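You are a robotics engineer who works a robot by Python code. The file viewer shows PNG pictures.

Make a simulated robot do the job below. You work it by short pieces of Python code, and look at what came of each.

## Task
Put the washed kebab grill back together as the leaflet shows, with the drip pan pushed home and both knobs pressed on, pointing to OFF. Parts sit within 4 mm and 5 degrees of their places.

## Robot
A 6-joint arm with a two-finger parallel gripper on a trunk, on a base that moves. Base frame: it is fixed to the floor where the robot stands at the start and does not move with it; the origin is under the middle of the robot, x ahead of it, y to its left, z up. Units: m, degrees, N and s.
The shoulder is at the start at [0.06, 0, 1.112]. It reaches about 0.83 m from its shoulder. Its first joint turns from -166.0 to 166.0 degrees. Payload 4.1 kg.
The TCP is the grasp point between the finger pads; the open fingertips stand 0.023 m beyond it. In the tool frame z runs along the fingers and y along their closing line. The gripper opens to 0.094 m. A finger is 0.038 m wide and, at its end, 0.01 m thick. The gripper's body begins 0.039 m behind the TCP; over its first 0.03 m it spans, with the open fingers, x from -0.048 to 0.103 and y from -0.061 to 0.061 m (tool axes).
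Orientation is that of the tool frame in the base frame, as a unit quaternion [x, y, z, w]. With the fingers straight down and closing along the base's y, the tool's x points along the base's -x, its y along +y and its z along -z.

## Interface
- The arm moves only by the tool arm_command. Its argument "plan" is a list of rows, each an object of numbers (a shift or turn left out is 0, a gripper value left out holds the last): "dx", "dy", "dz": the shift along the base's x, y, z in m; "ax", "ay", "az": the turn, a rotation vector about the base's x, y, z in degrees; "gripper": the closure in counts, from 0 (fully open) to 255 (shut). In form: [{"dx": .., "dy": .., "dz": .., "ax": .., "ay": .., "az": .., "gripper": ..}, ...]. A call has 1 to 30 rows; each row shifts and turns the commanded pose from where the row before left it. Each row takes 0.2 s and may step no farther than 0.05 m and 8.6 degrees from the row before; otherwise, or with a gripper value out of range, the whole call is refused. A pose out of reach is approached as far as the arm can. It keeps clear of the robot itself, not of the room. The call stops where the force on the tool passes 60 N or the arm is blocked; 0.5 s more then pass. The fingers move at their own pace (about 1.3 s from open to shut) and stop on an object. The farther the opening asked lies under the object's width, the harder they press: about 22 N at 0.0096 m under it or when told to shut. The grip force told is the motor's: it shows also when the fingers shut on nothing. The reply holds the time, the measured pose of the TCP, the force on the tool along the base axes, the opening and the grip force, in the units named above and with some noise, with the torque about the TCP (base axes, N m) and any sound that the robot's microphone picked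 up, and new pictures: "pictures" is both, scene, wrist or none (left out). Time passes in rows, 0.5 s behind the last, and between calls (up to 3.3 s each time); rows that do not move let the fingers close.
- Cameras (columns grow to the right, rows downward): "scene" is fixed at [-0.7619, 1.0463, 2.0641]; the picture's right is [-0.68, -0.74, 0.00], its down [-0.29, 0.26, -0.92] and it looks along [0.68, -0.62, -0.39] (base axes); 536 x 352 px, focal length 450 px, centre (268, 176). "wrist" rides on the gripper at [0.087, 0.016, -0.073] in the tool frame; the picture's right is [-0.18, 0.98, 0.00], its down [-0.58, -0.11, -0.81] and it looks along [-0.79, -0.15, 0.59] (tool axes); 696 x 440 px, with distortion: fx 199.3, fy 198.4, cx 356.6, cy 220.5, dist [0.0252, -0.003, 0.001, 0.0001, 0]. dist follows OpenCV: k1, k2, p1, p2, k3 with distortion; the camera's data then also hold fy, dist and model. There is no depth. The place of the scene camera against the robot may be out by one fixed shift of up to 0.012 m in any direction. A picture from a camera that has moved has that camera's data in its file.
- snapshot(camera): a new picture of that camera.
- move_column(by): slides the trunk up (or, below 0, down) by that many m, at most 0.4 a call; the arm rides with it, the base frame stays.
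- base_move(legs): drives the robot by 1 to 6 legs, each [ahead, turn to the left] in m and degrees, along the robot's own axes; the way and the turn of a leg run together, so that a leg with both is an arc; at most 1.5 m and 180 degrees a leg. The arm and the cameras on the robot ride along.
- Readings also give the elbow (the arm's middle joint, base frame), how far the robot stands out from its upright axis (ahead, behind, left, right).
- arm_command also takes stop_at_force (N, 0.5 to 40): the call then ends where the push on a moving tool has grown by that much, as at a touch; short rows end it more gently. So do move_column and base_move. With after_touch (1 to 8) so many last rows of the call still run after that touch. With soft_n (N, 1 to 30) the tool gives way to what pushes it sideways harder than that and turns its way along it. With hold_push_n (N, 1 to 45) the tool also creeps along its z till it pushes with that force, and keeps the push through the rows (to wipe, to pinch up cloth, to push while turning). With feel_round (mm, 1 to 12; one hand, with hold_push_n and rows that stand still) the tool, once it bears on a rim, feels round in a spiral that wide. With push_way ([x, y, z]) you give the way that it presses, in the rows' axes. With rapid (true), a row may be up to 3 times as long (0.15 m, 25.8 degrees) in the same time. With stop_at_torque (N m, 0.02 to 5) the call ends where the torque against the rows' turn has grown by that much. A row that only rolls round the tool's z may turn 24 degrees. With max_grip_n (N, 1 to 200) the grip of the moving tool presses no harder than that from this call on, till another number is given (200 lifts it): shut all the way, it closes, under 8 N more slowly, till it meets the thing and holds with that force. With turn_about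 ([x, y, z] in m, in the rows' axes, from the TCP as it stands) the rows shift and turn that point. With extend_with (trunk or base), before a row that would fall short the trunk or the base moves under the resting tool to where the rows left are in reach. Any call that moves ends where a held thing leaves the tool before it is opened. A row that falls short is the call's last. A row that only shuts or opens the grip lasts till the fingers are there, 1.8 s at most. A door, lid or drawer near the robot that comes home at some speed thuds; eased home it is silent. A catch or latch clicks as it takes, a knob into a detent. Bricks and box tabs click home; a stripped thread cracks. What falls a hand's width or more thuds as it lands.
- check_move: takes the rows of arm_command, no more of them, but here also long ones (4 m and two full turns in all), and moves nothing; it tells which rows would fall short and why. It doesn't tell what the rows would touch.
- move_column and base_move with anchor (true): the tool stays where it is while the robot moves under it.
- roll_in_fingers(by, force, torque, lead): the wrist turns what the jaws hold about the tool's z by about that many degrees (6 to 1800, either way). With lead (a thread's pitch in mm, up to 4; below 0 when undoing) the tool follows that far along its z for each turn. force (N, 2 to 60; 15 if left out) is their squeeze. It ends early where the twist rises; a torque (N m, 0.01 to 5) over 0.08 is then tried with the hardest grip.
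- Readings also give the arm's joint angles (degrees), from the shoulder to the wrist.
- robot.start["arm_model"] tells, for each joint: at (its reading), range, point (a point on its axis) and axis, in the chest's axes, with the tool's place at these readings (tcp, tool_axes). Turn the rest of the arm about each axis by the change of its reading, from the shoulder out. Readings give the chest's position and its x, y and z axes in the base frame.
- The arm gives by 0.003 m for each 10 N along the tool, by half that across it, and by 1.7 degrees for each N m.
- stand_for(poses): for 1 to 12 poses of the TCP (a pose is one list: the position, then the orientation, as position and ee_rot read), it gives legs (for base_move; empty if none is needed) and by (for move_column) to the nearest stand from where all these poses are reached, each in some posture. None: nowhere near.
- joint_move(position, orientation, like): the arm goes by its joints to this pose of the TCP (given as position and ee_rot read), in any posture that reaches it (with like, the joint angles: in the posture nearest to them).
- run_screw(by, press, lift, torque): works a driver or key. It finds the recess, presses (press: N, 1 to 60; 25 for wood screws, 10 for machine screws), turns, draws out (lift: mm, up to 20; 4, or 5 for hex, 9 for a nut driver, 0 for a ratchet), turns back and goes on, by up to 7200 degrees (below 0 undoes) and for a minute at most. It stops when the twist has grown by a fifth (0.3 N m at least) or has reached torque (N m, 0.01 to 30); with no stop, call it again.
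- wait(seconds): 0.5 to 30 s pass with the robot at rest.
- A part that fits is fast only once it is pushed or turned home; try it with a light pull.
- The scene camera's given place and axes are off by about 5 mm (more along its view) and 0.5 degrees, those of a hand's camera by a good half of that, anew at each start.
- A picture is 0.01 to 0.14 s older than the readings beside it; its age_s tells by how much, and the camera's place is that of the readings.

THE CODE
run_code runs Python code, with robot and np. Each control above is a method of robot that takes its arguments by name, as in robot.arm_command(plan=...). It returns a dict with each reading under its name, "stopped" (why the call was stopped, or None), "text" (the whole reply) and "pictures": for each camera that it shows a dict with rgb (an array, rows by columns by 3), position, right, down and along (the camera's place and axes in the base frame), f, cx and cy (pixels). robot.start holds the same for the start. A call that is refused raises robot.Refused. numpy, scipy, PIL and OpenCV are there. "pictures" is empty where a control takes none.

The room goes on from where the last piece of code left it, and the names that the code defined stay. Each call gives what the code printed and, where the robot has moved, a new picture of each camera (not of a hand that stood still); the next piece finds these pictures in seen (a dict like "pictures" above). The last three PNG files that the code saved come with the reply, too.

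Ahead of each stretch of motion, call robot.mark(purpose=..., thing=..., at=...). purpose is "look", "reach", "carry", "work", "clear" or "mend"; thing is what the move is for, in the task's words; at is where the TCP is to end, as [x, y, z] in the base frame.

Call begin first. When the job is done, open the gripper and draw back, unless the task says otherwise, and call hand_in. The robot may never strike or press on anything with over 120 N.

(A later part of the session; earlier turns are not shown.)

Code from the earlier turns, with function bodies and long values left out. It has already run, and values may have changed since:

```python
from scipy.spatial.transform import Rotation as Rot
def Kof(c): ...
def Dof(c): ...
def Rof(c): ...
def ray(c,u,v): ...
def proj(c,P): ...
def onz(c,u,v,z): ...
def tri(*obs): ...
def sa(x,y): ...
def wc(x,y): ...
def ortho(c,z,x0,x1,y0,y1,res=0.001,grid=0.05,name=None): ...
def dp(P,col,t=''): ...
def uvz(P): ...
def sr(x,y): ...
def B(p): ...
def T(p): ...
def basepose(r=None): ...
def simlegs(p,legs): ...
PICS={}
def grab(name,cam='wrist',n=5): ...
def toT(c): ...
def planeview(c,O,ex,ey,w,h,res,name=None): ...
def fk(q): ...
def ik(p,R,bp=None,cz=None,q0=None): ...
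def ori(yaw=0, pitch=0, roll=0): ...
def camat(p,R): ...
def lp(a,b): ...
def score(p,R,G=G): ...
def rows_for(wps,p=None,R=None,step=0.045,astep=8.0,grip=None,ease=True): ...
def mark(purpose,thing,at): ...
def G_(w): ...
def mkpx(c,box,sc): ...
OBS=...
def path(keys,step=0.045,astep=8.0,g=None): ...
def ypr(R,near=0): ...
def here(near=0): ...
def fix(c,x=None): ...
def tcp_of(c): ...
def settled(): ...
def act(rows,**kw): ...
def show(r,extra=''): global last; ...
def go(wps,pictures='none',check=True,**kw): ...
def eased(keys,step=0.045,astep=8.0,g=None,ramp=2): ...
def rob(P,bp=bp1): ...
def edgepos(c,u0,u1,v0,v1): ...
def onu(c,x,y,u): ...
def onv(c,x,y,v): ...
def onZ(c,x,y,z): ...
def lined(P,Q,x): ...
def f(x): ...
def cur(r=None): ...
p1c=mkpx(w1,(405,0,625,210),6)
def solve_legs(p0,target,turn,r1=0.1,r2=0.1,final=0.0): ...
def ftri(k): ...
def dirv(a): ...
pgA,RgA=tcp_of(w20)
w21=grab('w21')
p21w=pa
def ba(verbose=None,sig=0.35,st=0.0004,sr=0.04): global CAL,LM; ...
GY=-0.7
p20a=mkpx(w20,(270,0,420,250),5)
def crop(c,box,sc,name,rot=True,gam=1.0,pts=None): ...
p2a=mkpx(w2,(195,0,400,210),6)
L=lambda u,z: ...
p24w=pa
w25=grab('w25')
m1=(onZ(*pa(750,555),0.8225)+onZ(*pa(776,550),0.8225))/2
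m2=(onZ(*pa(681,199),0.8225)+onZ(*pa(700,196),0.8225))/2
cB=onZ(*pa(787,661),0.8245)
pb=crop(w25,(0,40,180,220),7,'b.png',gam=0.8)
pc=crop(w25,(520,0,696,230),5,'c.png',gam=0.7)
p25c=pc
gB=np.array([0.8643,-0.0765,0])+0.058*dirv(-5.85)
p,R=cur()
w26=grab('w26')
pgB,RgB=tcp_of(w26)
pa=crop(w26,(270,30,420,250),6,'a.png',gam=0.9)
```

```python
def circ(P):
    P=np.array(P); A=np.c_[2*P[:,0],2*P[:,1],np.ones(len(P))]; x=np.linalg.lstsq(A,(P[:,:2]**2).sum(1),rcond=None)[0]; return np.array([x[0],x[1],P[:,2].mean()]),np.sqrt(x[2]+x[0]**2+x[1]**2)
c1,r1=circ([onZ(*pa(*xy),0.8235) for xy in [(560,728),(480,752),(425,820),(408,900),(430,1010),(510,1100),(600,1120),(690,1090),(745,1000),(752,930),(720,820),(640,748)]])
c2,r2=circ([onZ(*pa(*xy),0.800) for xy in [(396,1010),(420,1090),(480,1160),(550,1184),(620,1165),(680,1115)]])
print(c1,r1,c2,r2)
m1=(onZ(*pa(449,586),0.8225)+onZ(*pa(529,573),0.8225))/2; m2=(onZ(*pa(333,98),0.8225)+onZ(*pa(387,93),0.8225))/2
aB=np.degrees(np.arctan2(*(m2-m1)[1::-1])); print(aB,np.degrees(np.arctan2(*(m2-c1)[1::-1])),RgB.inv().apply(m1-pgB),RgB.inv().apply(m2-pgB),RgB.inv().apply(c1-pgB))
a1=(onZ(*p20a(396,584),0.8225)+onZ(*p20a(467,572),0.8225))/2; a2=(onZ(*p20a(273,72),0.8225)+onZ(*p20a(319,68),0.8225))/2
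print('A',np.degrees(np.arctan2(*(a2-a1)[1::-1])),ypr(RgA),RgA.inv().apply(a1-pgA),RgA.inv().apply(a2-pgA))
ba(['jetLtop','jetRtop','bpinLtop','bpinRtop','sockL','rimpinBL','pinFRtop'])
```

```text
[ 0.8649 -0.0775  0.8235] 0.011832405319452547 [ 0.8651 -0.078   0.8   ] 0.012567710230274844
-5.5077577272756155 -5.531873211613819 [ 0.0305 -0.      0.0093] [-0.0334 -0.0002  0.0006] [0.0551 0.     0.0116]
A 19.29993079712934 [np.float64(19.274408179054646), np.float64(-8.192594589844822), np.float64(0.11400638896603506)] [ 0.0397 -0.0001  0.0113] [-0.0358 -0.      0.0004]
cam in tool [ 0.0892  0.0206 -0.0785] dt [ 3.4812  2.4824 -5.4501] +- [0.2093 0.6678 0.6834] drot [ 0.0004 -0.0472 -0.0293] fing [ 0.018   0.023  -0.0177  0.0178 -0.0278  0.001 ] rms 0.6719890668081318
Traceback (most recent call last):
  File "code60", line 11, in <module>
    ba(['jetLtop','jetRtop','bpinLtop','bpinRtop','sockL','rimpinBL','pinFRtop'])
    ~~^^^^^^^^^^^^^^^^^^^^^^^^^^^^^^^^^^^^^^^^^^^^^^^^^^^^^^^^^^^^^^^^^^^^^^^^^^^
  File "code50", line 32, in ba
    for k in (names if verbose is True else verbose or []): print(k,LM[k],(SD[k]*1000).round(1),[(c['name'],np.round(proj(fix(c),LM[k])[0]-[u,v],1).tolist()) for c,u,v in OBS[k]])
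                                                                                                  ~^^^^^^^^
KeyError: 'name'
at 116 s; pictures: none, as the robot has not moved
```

```python
_grab=grab
def grab(name,cam='wrist',n=5):
    c=_grab(name,cam,n); c['name']=name; return c
for k,c in PICS.items(): c['name']=k
for k in ['jetLtop','jetRtop','bpinLtop','bpinRtop','sockL','rimpinBL','pinFRtop']: print(k,LM[k],ftri(k)[1])
colT=RgB.inv().apply(np.array([0.8650,-0.0777,0.800])-pgB); print(colT)
jl,pl=LM['jetLtop'],LM['bpinLtop']; aL=np.degrees(np.arctan2(*(pl-jl)[1::-1])); print(aL,np.linalg.norm((pl-jl)[:2]))
aL=(aL+GY)/2; mid=(jl+pl)/2; cj=mid-0.085*dirv(aL)
RpB=Rot.from_euler('z',aL+5.45,degrees=True)*RgB; a=ypr(RpB)
tgt=np.array([cj[0],cj[1],0.880])-RpB.apply(colT); print(tgt,a)
mark('carry','burner',[tgt[0],tgt[1],0.885])
h=here()
wp=eased([h,[h[0]-0.002,h[1]+0.004,0.87]+h[3:],[0.89,-0.068,0.96,-5,-8,0],[0.80,-0.15,1.0,-3,-8,0],[0.68,-0.27,0.99]+a,[tgt[0],tgt[1],0.94]+a,list(tgt)+a],step=0.04,ramp=1)
print(len(wp))
go(wp[:-5]); w27=grab('w27')
pa=crop(w27,(200,0,520,250),4.5,'a.png',gam=0.8,pts=[jl,pl])
```

```text
jetLtop [ 0.5992 -0.2885  0.872 ] [[-0.4, -0.4], [-0.2, 0.2], [-0.5, -0.1]]
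jetRtop [ 0.5979 -0.4482  0.8727] [[-0.1, -0.4], [0.5, -0.1], [0.5, -0.4]]
bpinLtop [ 0.7692 -0.2908  0.8704] [[-0.6, -0.2], [0.3, -0.1], [0.2, 0.1], [-1.2, 0.1], [1.6, 1.2]]
bpinRtop [ 0.7675 -0.4501  0.8702] [[-0.2, -0.1], [0.1, 0.1], [0.3, -0.1], [1.0, -0.5], [0.1, 0.2]]
sockL [ 0.8314 -0.2511  0.9353] [[-0.0, -0.1], [-0.0, 0.0]]
rimpinBL [ 0.8118 -0.2312  0.9467] [[-0.8, -0.4], [0.2, 0.1], [-0.1, 0.3], [1.8, 0.7]]
pinFRtop [ 0.5549 -0.5079  0.9462] [[-0.8, -0.5], [0.7, -0.5], [0.1, 0.1], [0.2, -0.7]]
[ 0.0518 -0.0003  0.0349]
-0.7769923468381337 0.17004273037974793
[ 0.6552 -0.289   0.9076] [np.float64(-0.6296772044772639), np.float64(-7.706356274951634), np.float64(0.29829959971316344)]
15
t 118.9 uvz [ 0.7365 -0.2167  0.9992] ypr [-1.96 -7.88 -0.19] F [ 0.7 -0.3 -2.2] M [ 0.    0.04 -0.01] open 0.0214 gf 22.0 q [20.0, 28.6, 0.0, 102.4, -3.0, 56.3, -15.2] cz 1.1115 stop None
at 119 s; pictures: scene, wrist, a.png
```

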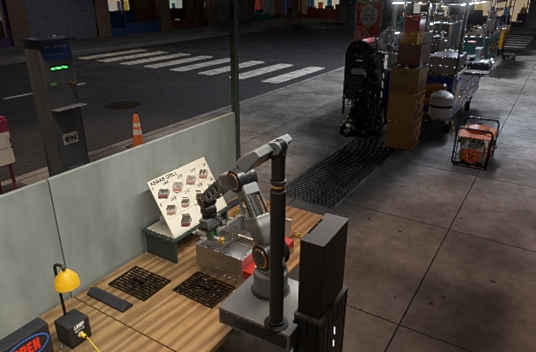

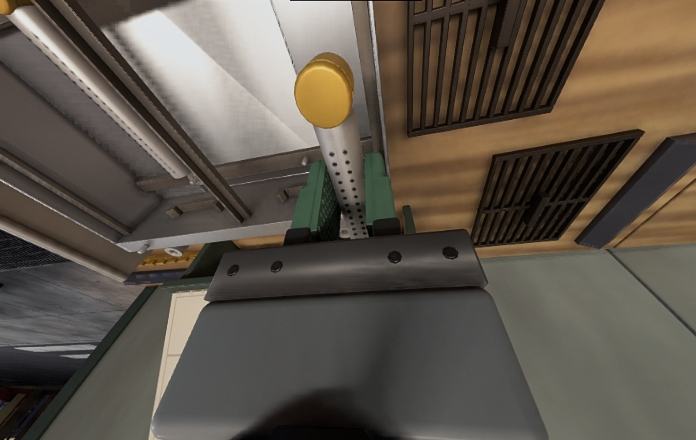

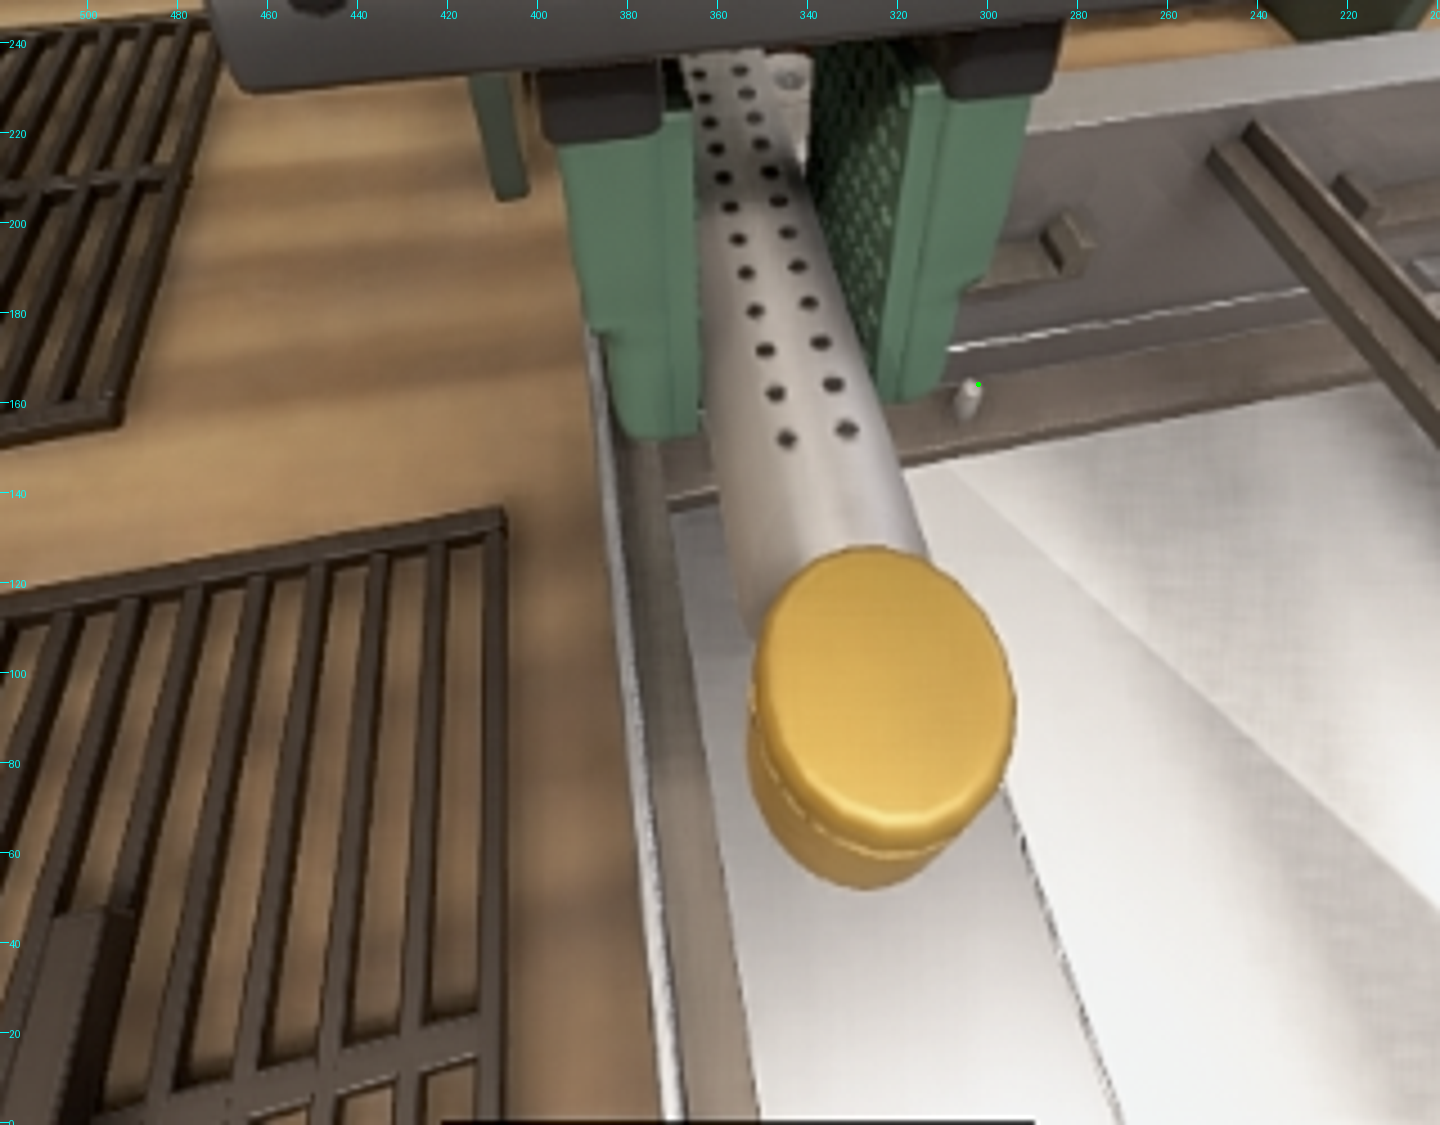

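```python
pb=crop(w27,(290,145,320,175),30,'b.png',gam=0.8,pts=[pl])
pc=crop(w27,(100,160,260,270),9,'c.png',gam=0.8,pts=[LM['bpinRtop']])
OBS['bpinLtop'].append(pa(971,385))
for k in ['bpinLtop','bpinRtop','jetLtop','jetRtop','rimpinBL']:
    print(k,[(c['name'],onZ(c,u,v,LM[k][2])[:2].round(4).tolist()) for c,u,v in OBS[k]])
print(tri(*[(fix(c),u,v) for c,u,v in OBS['bpinLtop'][2:]]))
```

```text
bpinLtop [('w2', [0.7702, -0.2894]), ('w1', [0.7698, -0.2908]), ('w21', [0.7694, -0.2903]), ('w24', [0.7694, -0.2914]), ('w25', [0.7684, -0.2912]), ('w27', [0.7695, -0.2887])]
bpinRtop [('w2', [0.768, -0.4499]), ('w1', [0.7672, -0.4507]), ('w0', [0.7679, -0.4513]), ('w21', [0.7675, -0.4495]), ('w24', [0.7678, -0.4502])]
jetLtop [('w2', [0.5996, -0.2878]), ('w1', [0.5987, -0.2888]), ('w24', [0.5998, -0.2893])]
jetRtop [('w2', [0.5983, -0.4478]), ('w1', [0.5977, -0.449]), ('w21', [0.5979, -0.4472])]
rimpinBL [('w18', [0.8137, -0.2323]), ('w1', [0.8118, -0.2313]), ('w21', [0.812, -0.231]), ('w25', [0.8113, -0.2321])]
(array([ 0.7692, -0.2901,  0.8701]), [[0.1, 0.1], [-1.2, 0.1], [2.8, 0.8], [-1.2, -0.1]])
at 119 s; pictures: b.png, c.png
```

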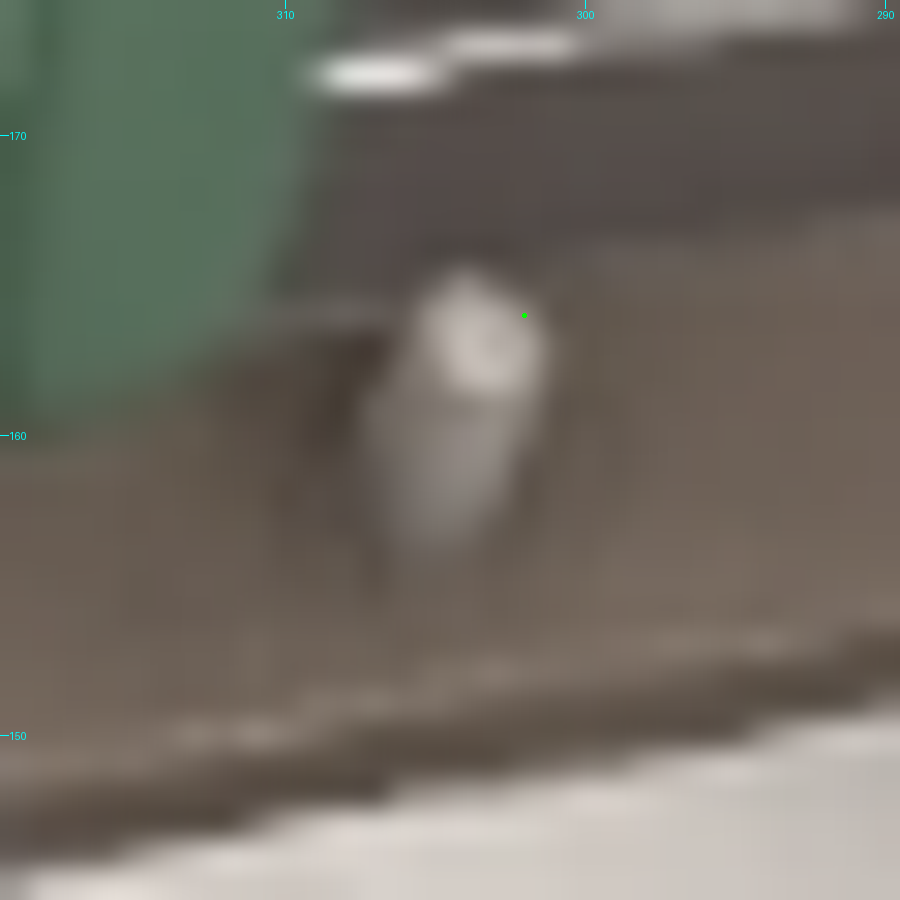

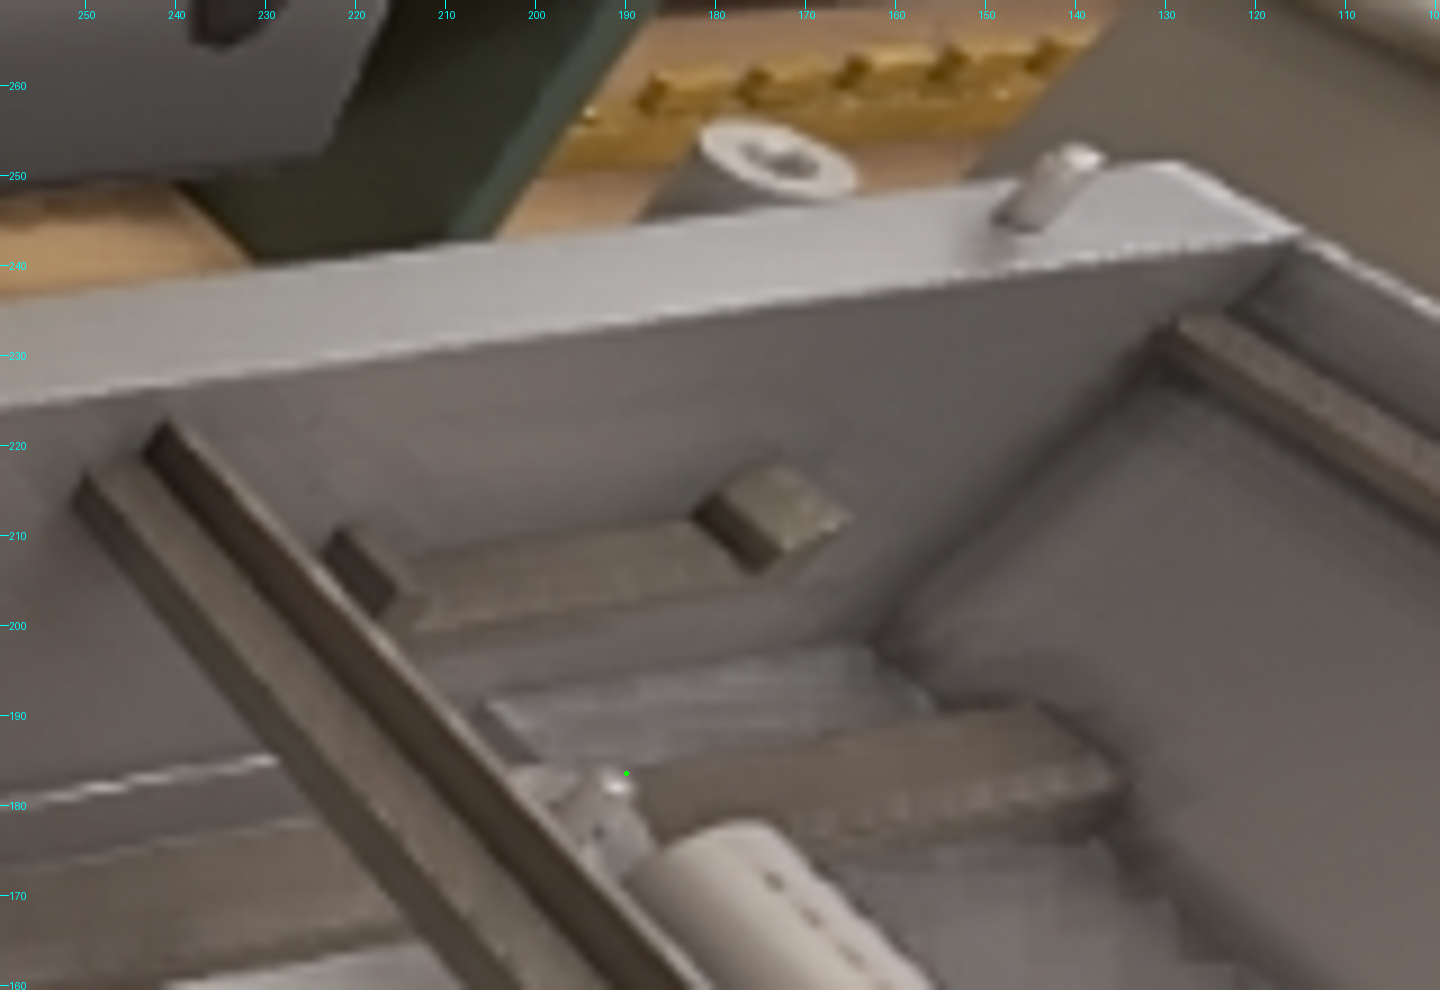

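```python
OBS['bpinLtop'][-1]=pb(485,345); OBS['bpinRtop'].append(pc(616,783)); OBS['sockR']=[pc(778,159),p2a(407,70)]; OBS['rimpinBR'].append(pc(1082,156)); OBS['rimBR'].append(pc(1178,162))
p27c=pc
cj=np.array([0.6842,-0.2892,0])-0.085*dirv(-0.72); RpB=Rot.from_euler('z',-0.72+5.45,degrees=True)*RgB; a=ypr(RpB)
tgt=np.array([cj[0],cj[1],0.886])-RpB.apply(colT)
go(eased([here(),[0.675,-0.275,0.985]+a,[tgt[0],tgt[1],0.945]+a,list(tgt)+a],step=0.03,ramp=1))
w28=grab('w28'); p,R=tcp_of(w28); print(p,ypr(R),'collar',p+R.apply(colT),cj)
pa=crop(w28,(200,0,520,250),4.5,'a.png',gam=0.8,pts=[jl]+[[0.5992+d+(v+0.2882)*0.0122,v,0.857] for d in(-0.009,0.009) for v in np.linspace(-0.36,-0.2,9)])
```

```text
t 120.7 uvz [ 0.6556 -0.2896  0.9146] ypr [-0.55 -7.49  0.21] F [-0.9  1.1 -1.4] M [-0.03  0.06 -0.01] open 0.0214 gf 22.0 q [33.4, 33.2, 0.0, 113.6, -5.9, 39.8, -27.0] cz 1.1115 stop None 
[ 0.6547 -0.2886  0.9146] [np.float64(-0.3829952272348251), np.float64(-7.514393876732234), np.float64(0.34872138791615087)] collar [ 0.5988 -0.2882  0.8868] [ 0.5992 -0.2881  0.    ]
at 121 s; pictures: scene, wrist, a.png
```

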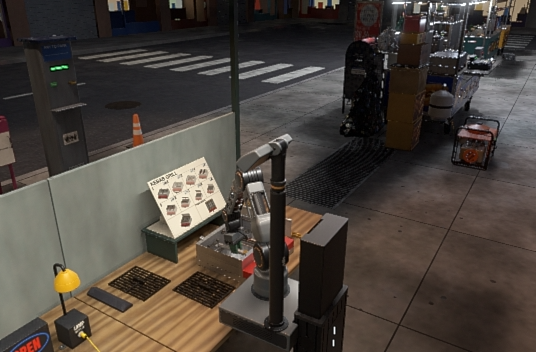

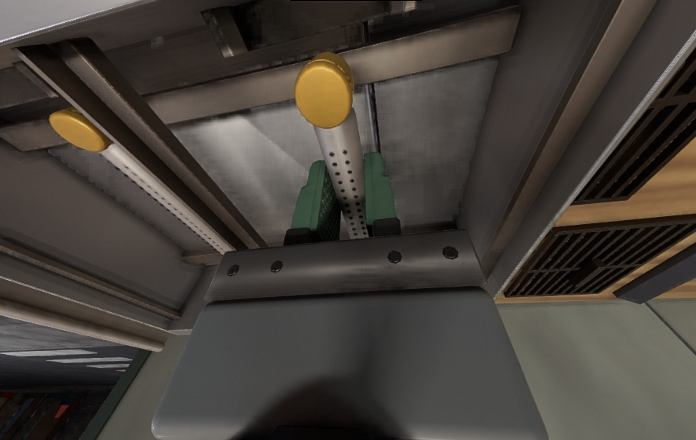

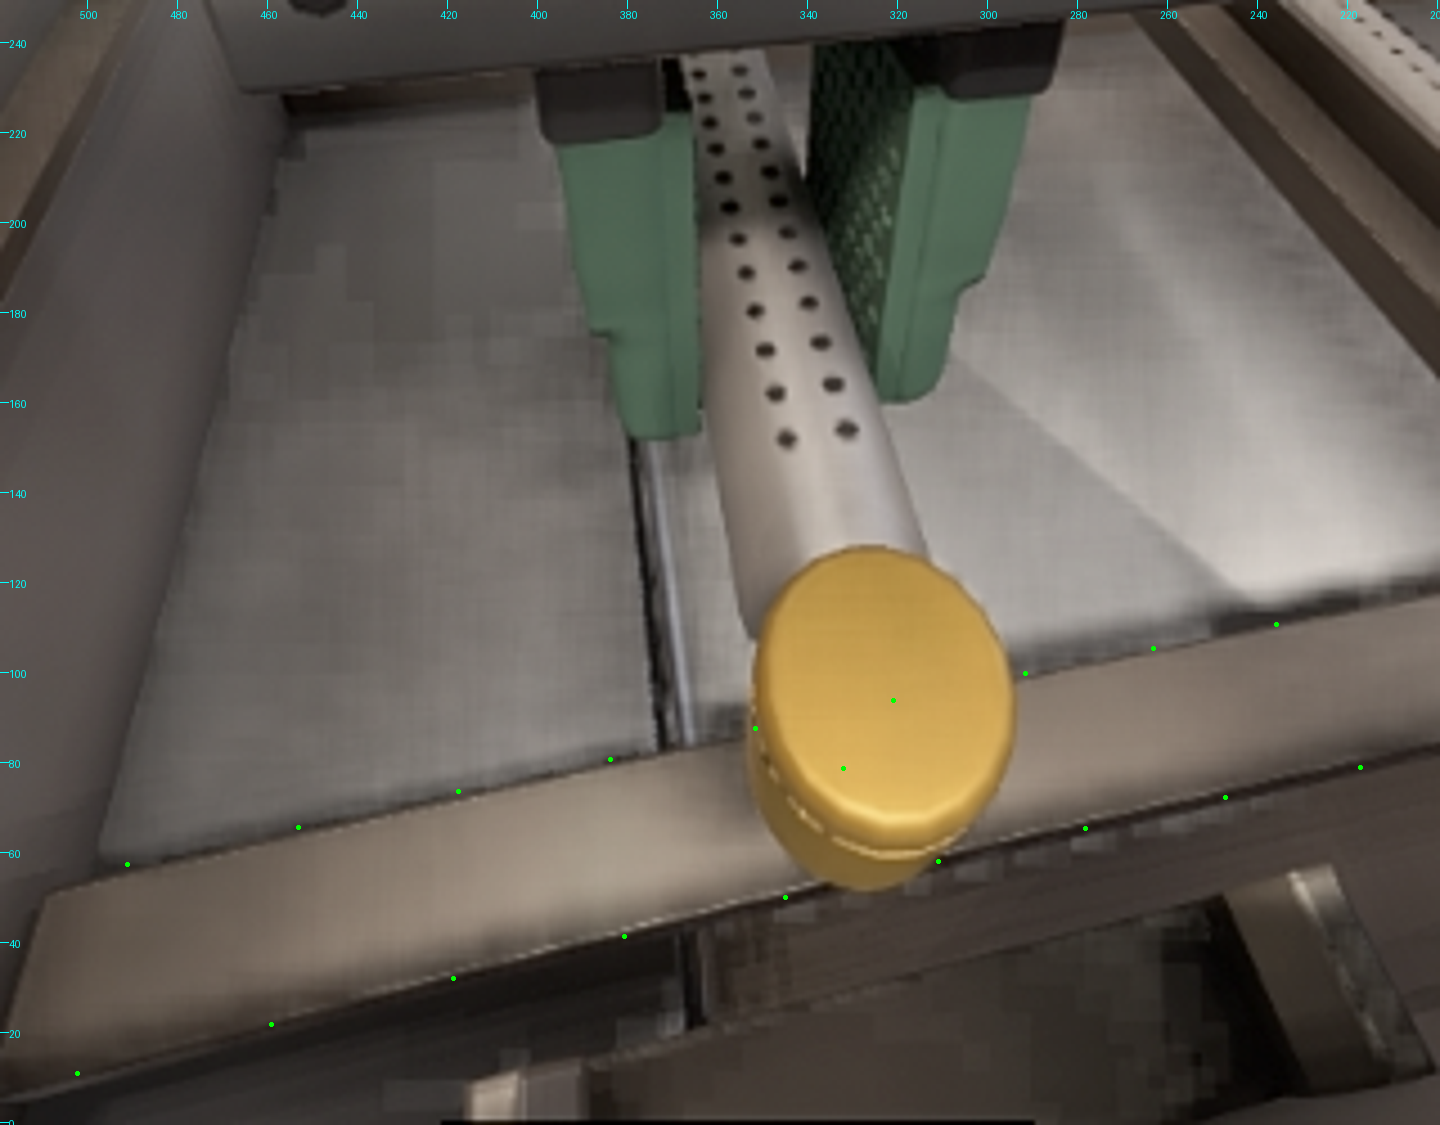

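```python
t1=np.array([cj[0],cj[1],0.876])-RpB.apply(colT); t2=t1-[0,0,0.024]
go([(t1,RpB),(t2,RpB)],step=0.003,stop_at_force=6)
p,R=cur(); print(p,ypr(R),'collar',p+R.apply(colT))
```

```text
t 123.7 uvz [ 0.6565 -0.2882  0.8862] ypr [-0.55 -7.48  0.32] F [ 0.8  0.7 -2.1] M [ 0.01  0.01 -0.06] open 0.0214 gf 22.2 q [33.4, 37.5, 0.0, 113.0, -6.3, 36.2, -26.4] cz 1.1114 stop stopped in row 12: the force on the tool changed by as much as was asked; the commanded po 
[ 0.6555 -0.2884  0.8851] [np.float64(-0.609482094234738), np.float64(-7.548277665038852), np.float64(0.3839155026363823)] collar [ 0.5996 -0.2878  0.8573]
at 124 s; pictures: scene, wrist
```

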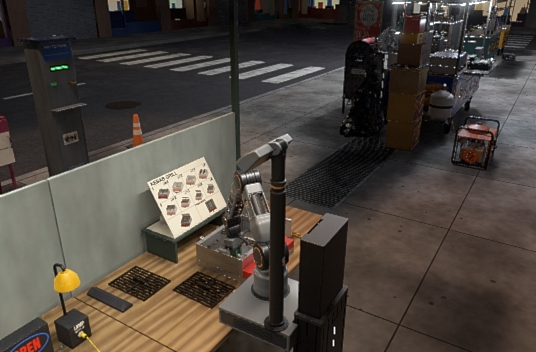

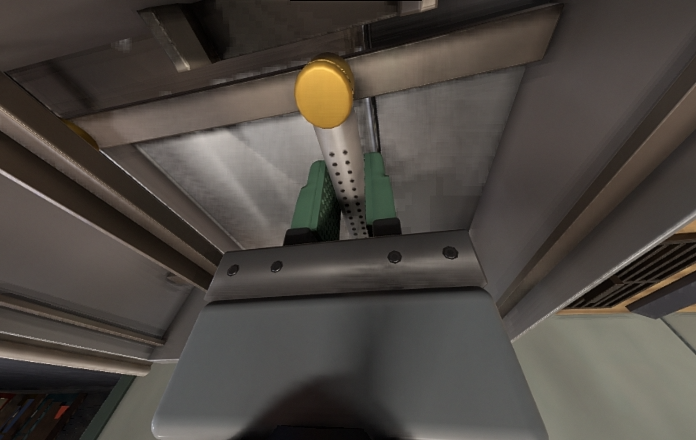

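```python
for pt,pi in [([0.955,0.21,0.8285],18),([0.955,0.21,0.8285],20),([0.96,0.21,0.8285],22),([0.93,0.2,0.93],18)]: print(pt,pi,ik(pt,ori(0,pi),q0=[-25,70,0,40,0,50,20]))
mark('clear','burner',[0.655,-0.288,0.98])
act([dict(g=G_(0.042))])
h=here()
go(eased([h,[h[0],h[1],0.93]+h[3:],[0.66,-0.265,1.02,0,-6,0]],ramp=1,step=0.04))
w29=grab('w29')
pa=crop(w29,(130,0,500,250),4,'a.png',gam=0.8)
```

```text
[0.955, 0.21, 0.8285] 18 (array([-24.8,  85.6,   0. ,  28.1, -10.1,  50.4,  31.3]), 0.0)
[0.955, 0.21, 0.8285] 20 (array([-25.1,  83.1,   0. ,  33.5, -12.1,  46. ,  33.3]), 0.0)
[0.96, 0.21, 0.8285] 22 (array([-25.1,  83.1,   0. ,  33.8, -13.8,  44. ,  34.5]), 0.0)
[0.93, 0.2, 0.93] 18 (array([-25. ,  62.9,   0. ,  54.5, -10.8,  46.8,  32.4]), 0.0)
t 124.7 uvz [ 0.6555 -0.2907  0.8855] ypr [-0.66 -7.83  0.25] F [ 0.9  0.7 -0.2] M [ 0.   -0.03  0.02] open 0.0424 gf 0.1 q [33.4, 37.8, 0.0, 112.7, -6.7, 36.5, -26.0] cz 1.1115 stop None 
   >> mean force: [0.6, 0.76, -0.44]
t 126.0 uvz [ 0.6592 -0.2659  1.02  ] ypr [-0.12 -6.14 -0.07] F [-0.4  0.1 -0.6] M [ 0.01  0.05 -0.02] open 0.0424 gf 0.1 q [30.4, 18.0, 0.0, 114.6, -3.7, 52.8, -26.8] cz 1.1114 stop None
at 126 s; pictures: scene, wrist, a.png
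```

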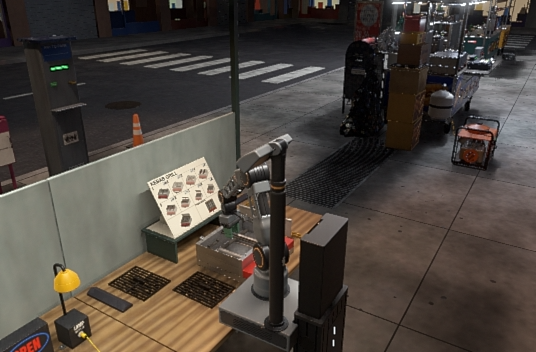

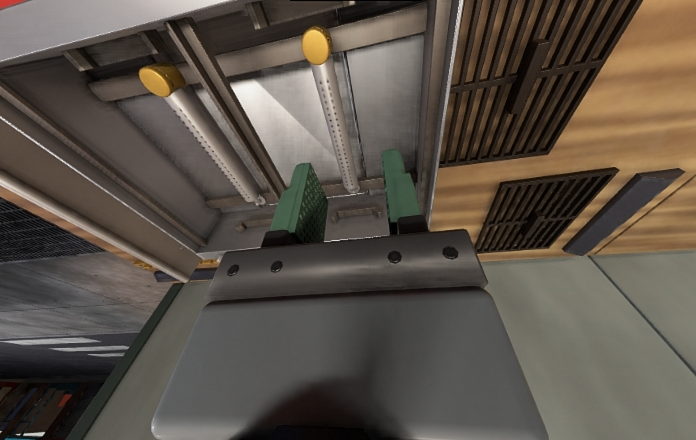

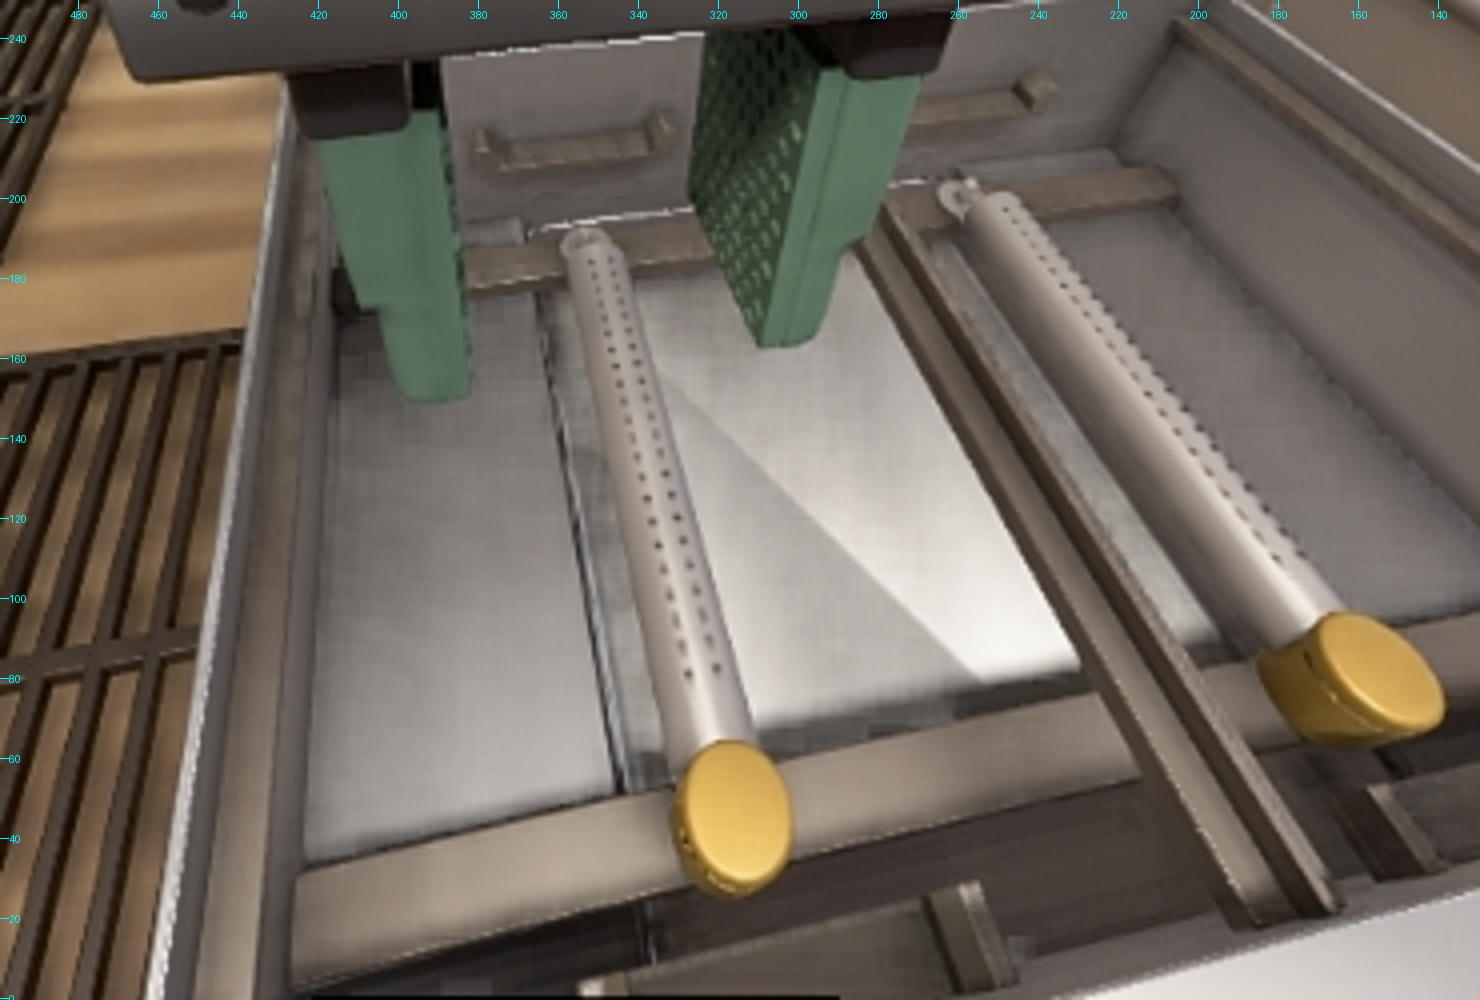

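```python
p29w=pa
pa=crop(w29,(225,175,395,245),9,'a.png',gam=0.8,pts=[[0.7692,-0.2902,0.870],[0.7692,-0.2902,0.861]])
pb=crop(w29,(555,155,696,265),10,'b.png',gam=0.7)
pc=crop(w27,(565,125,696,260),10,'c.png',gam=0.7)
```

```text
at 126 s; pictures: a.png, b.png, c.png
```

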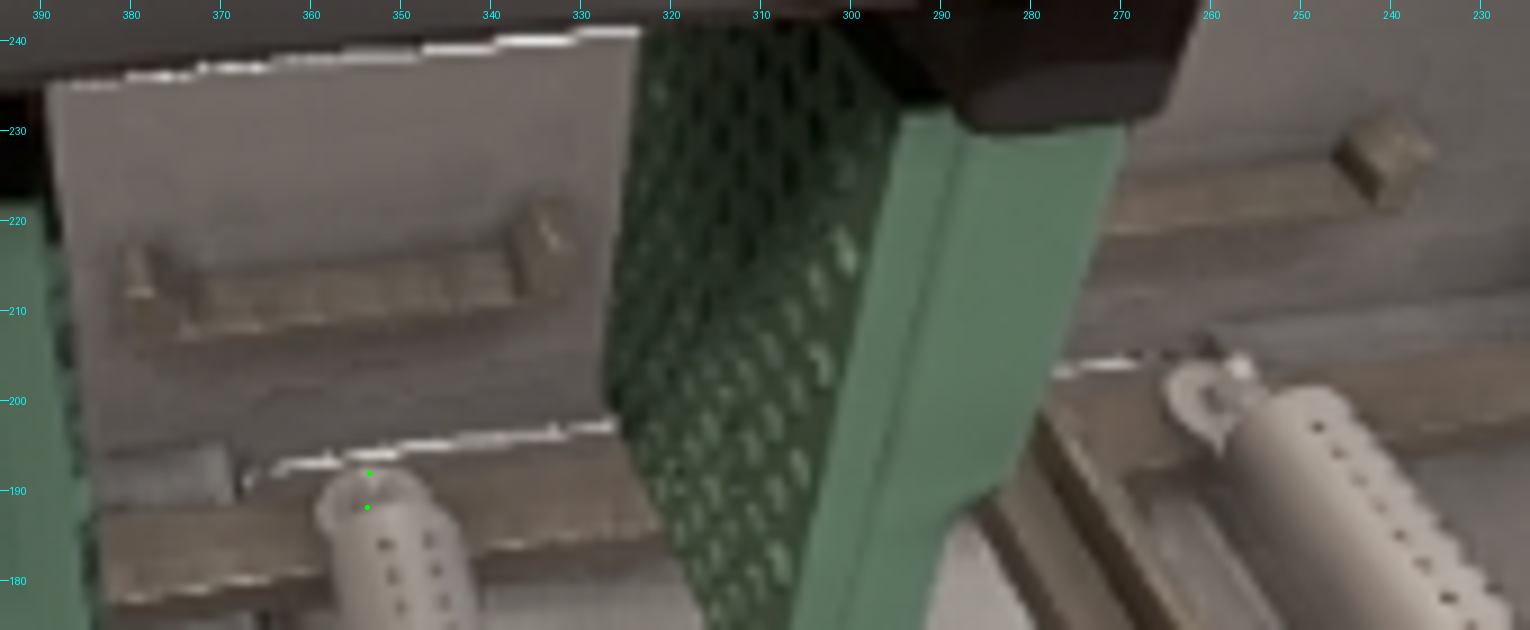

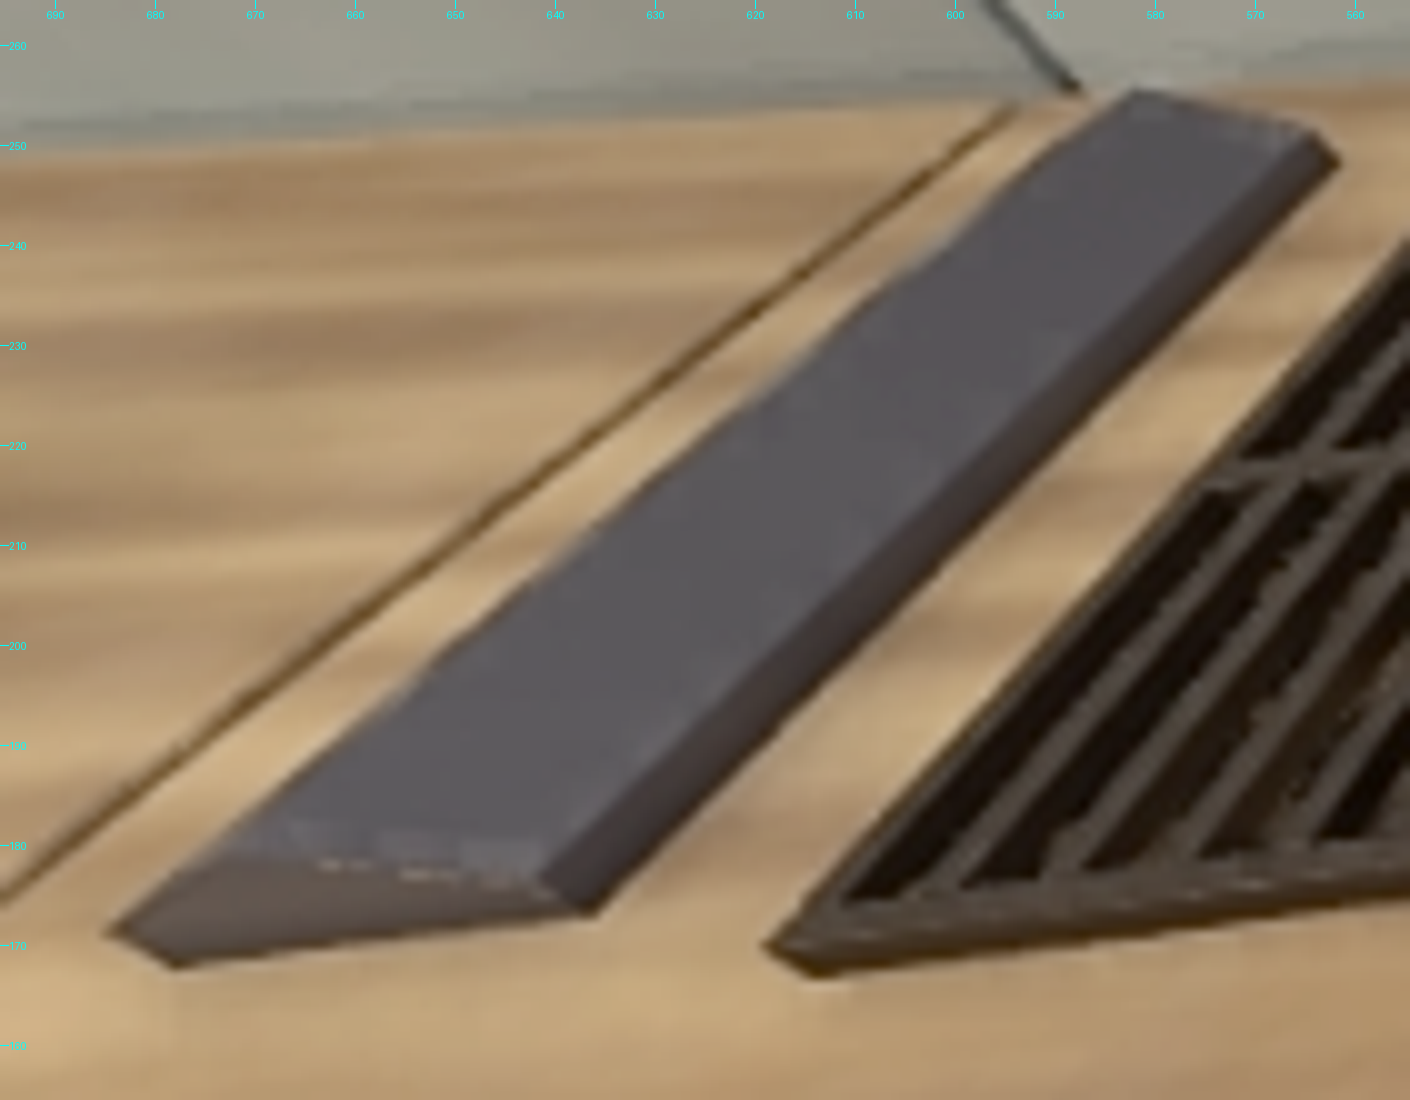

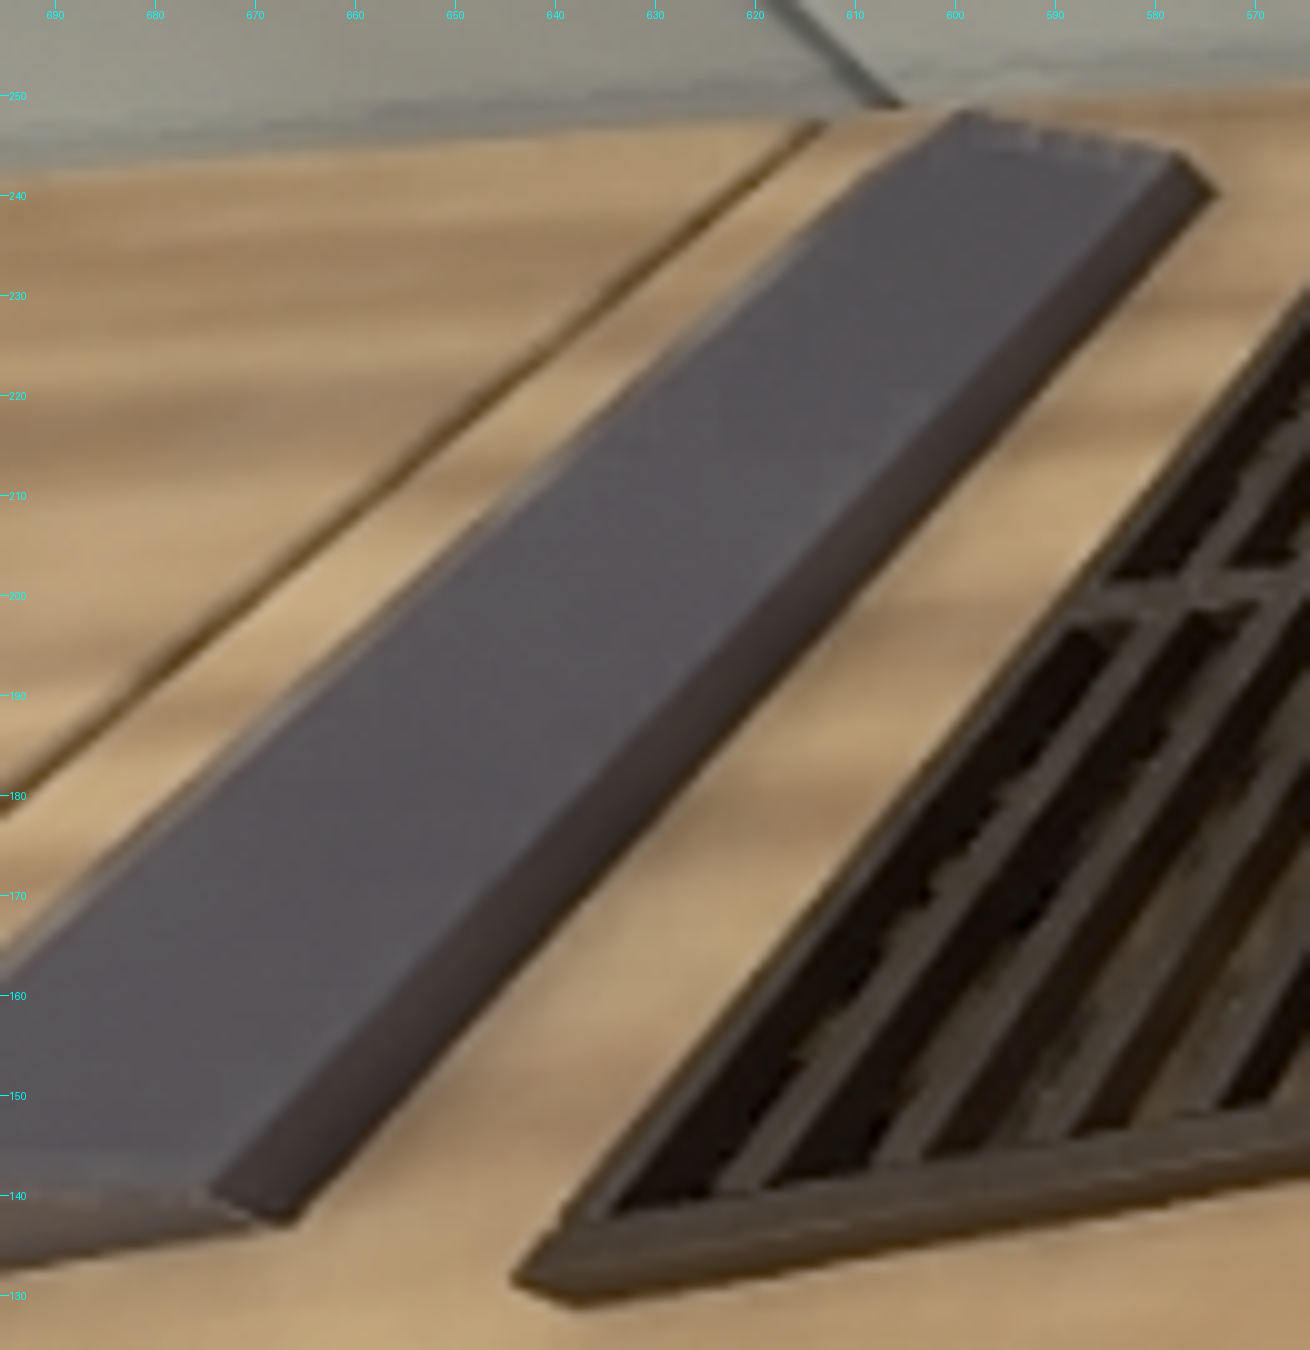

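```python
print('tent',[onZ(*pb(*xy),0.80).round(4).tolist() for xy in [(592,915),(178,968),(1340,162)]],onZ(*pc(288,1225),0.8),onZ(*pc(1218,194),0.8),onZ(*p25c(762,142),0.8))
p21c=mkpx(w21,(0,0,300,130),5); p21a=mkpx(w21,(390,0,580,130),8); p21b=mkpx(w21,(390,180,540,290),10)
def T2(*o): return tri(*[(fix(c),u,v) for c,u,v in o])
print('BL bracket right cheek top front',T2(pa(553,243),p21c(118,378)))
print('BL bracket left cheek top front',T2(pa(139,292),p21c(545,277)))
print('BL floor front right',T2(pa(512,302),p21c(148,373)),'left',T2(pa(200,332),p21c(472,298)))
print('BR floor front right',T2(p27c(750,572),p24w(360,978)),'left',T2(p27c(420,628),p24w(732,990)))
print('back wall',onZ(*p21w(1000,1042),0.934),onZ(*p21w(1400,935),0.934),'front wall',onZ(*p29w(1200,965),0.934),onZ(*p29w(1450,897),0.934))
mark('reach','heat tent',[0.955,0.21,0.829])
go(eased([here(),[0.75,-0.02,1.02,0,-2,0],[0.875,0.20,0.97,0,4,0]],ramp=1,g=G_(0.082)))
w30=grab('w30')
pa=crop(w30,(260,0,460,250),5,'a.png',gam=0.7)
```

```text
tent [[0.8681, 0.1813, 0.8], [0.8675, 0.2363, 0.8], [1.099, 0.1837, 0.8]] [0.8685 0.1823 0.8   ] [1.0973 0.1827 0.8   ] [1.0977 0.1828 0.8   ]
BL bracket right cheek top front (array([ 0.7888, -0.3253,  0.8999]), [[-0.3, -0.1], [-0.7, -0.3]])
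BL bracket left cheek top front (array([ 0.789 , -0.2548,  0.9002]), [[0.2, 0.1], [0.5, 0.1]])
BL floor front right (array([ 0.7879, -0.3177,  0.8888]), [[0.5, 0.3], [1.2, 0.5]]) left (array([ 0.7884, -0.2633,  0.8912]), [[0.8, 0.6], [2.5, 0.8]])
BR floor front right (array([ 0.7877, -0.4814,  0.8858]), [[-0.8, -0.3], [-0.3, -1.5]]) left (array([ 0.7871, -0.4212,  0.8873]), [[-0.1, -0.0], [-0.1, -0.2]])
back wall [ 0.8016 -0.3564  0.934 ] [ 0.8019 -0.3015  0.934 ] front wall [ 0.5662 -0.3404  0.934 ] [ 0.566  -0.3838  0.934 ]
t 129.2 uvz [0.8731 0.2011 0.9726] ypr [0.1  3.94 0.02] F [-0.5 -0.4 -0.1] M [ 0.04  0.04 -0.02] open 0.0826 gf 0.1 q [-25.7, 55.5, 0.0, 59.5, -2.1, 61.5, 27.6] cz 1.1115 stop None
at 129 s; pictures: scene, wrist, a.png
```

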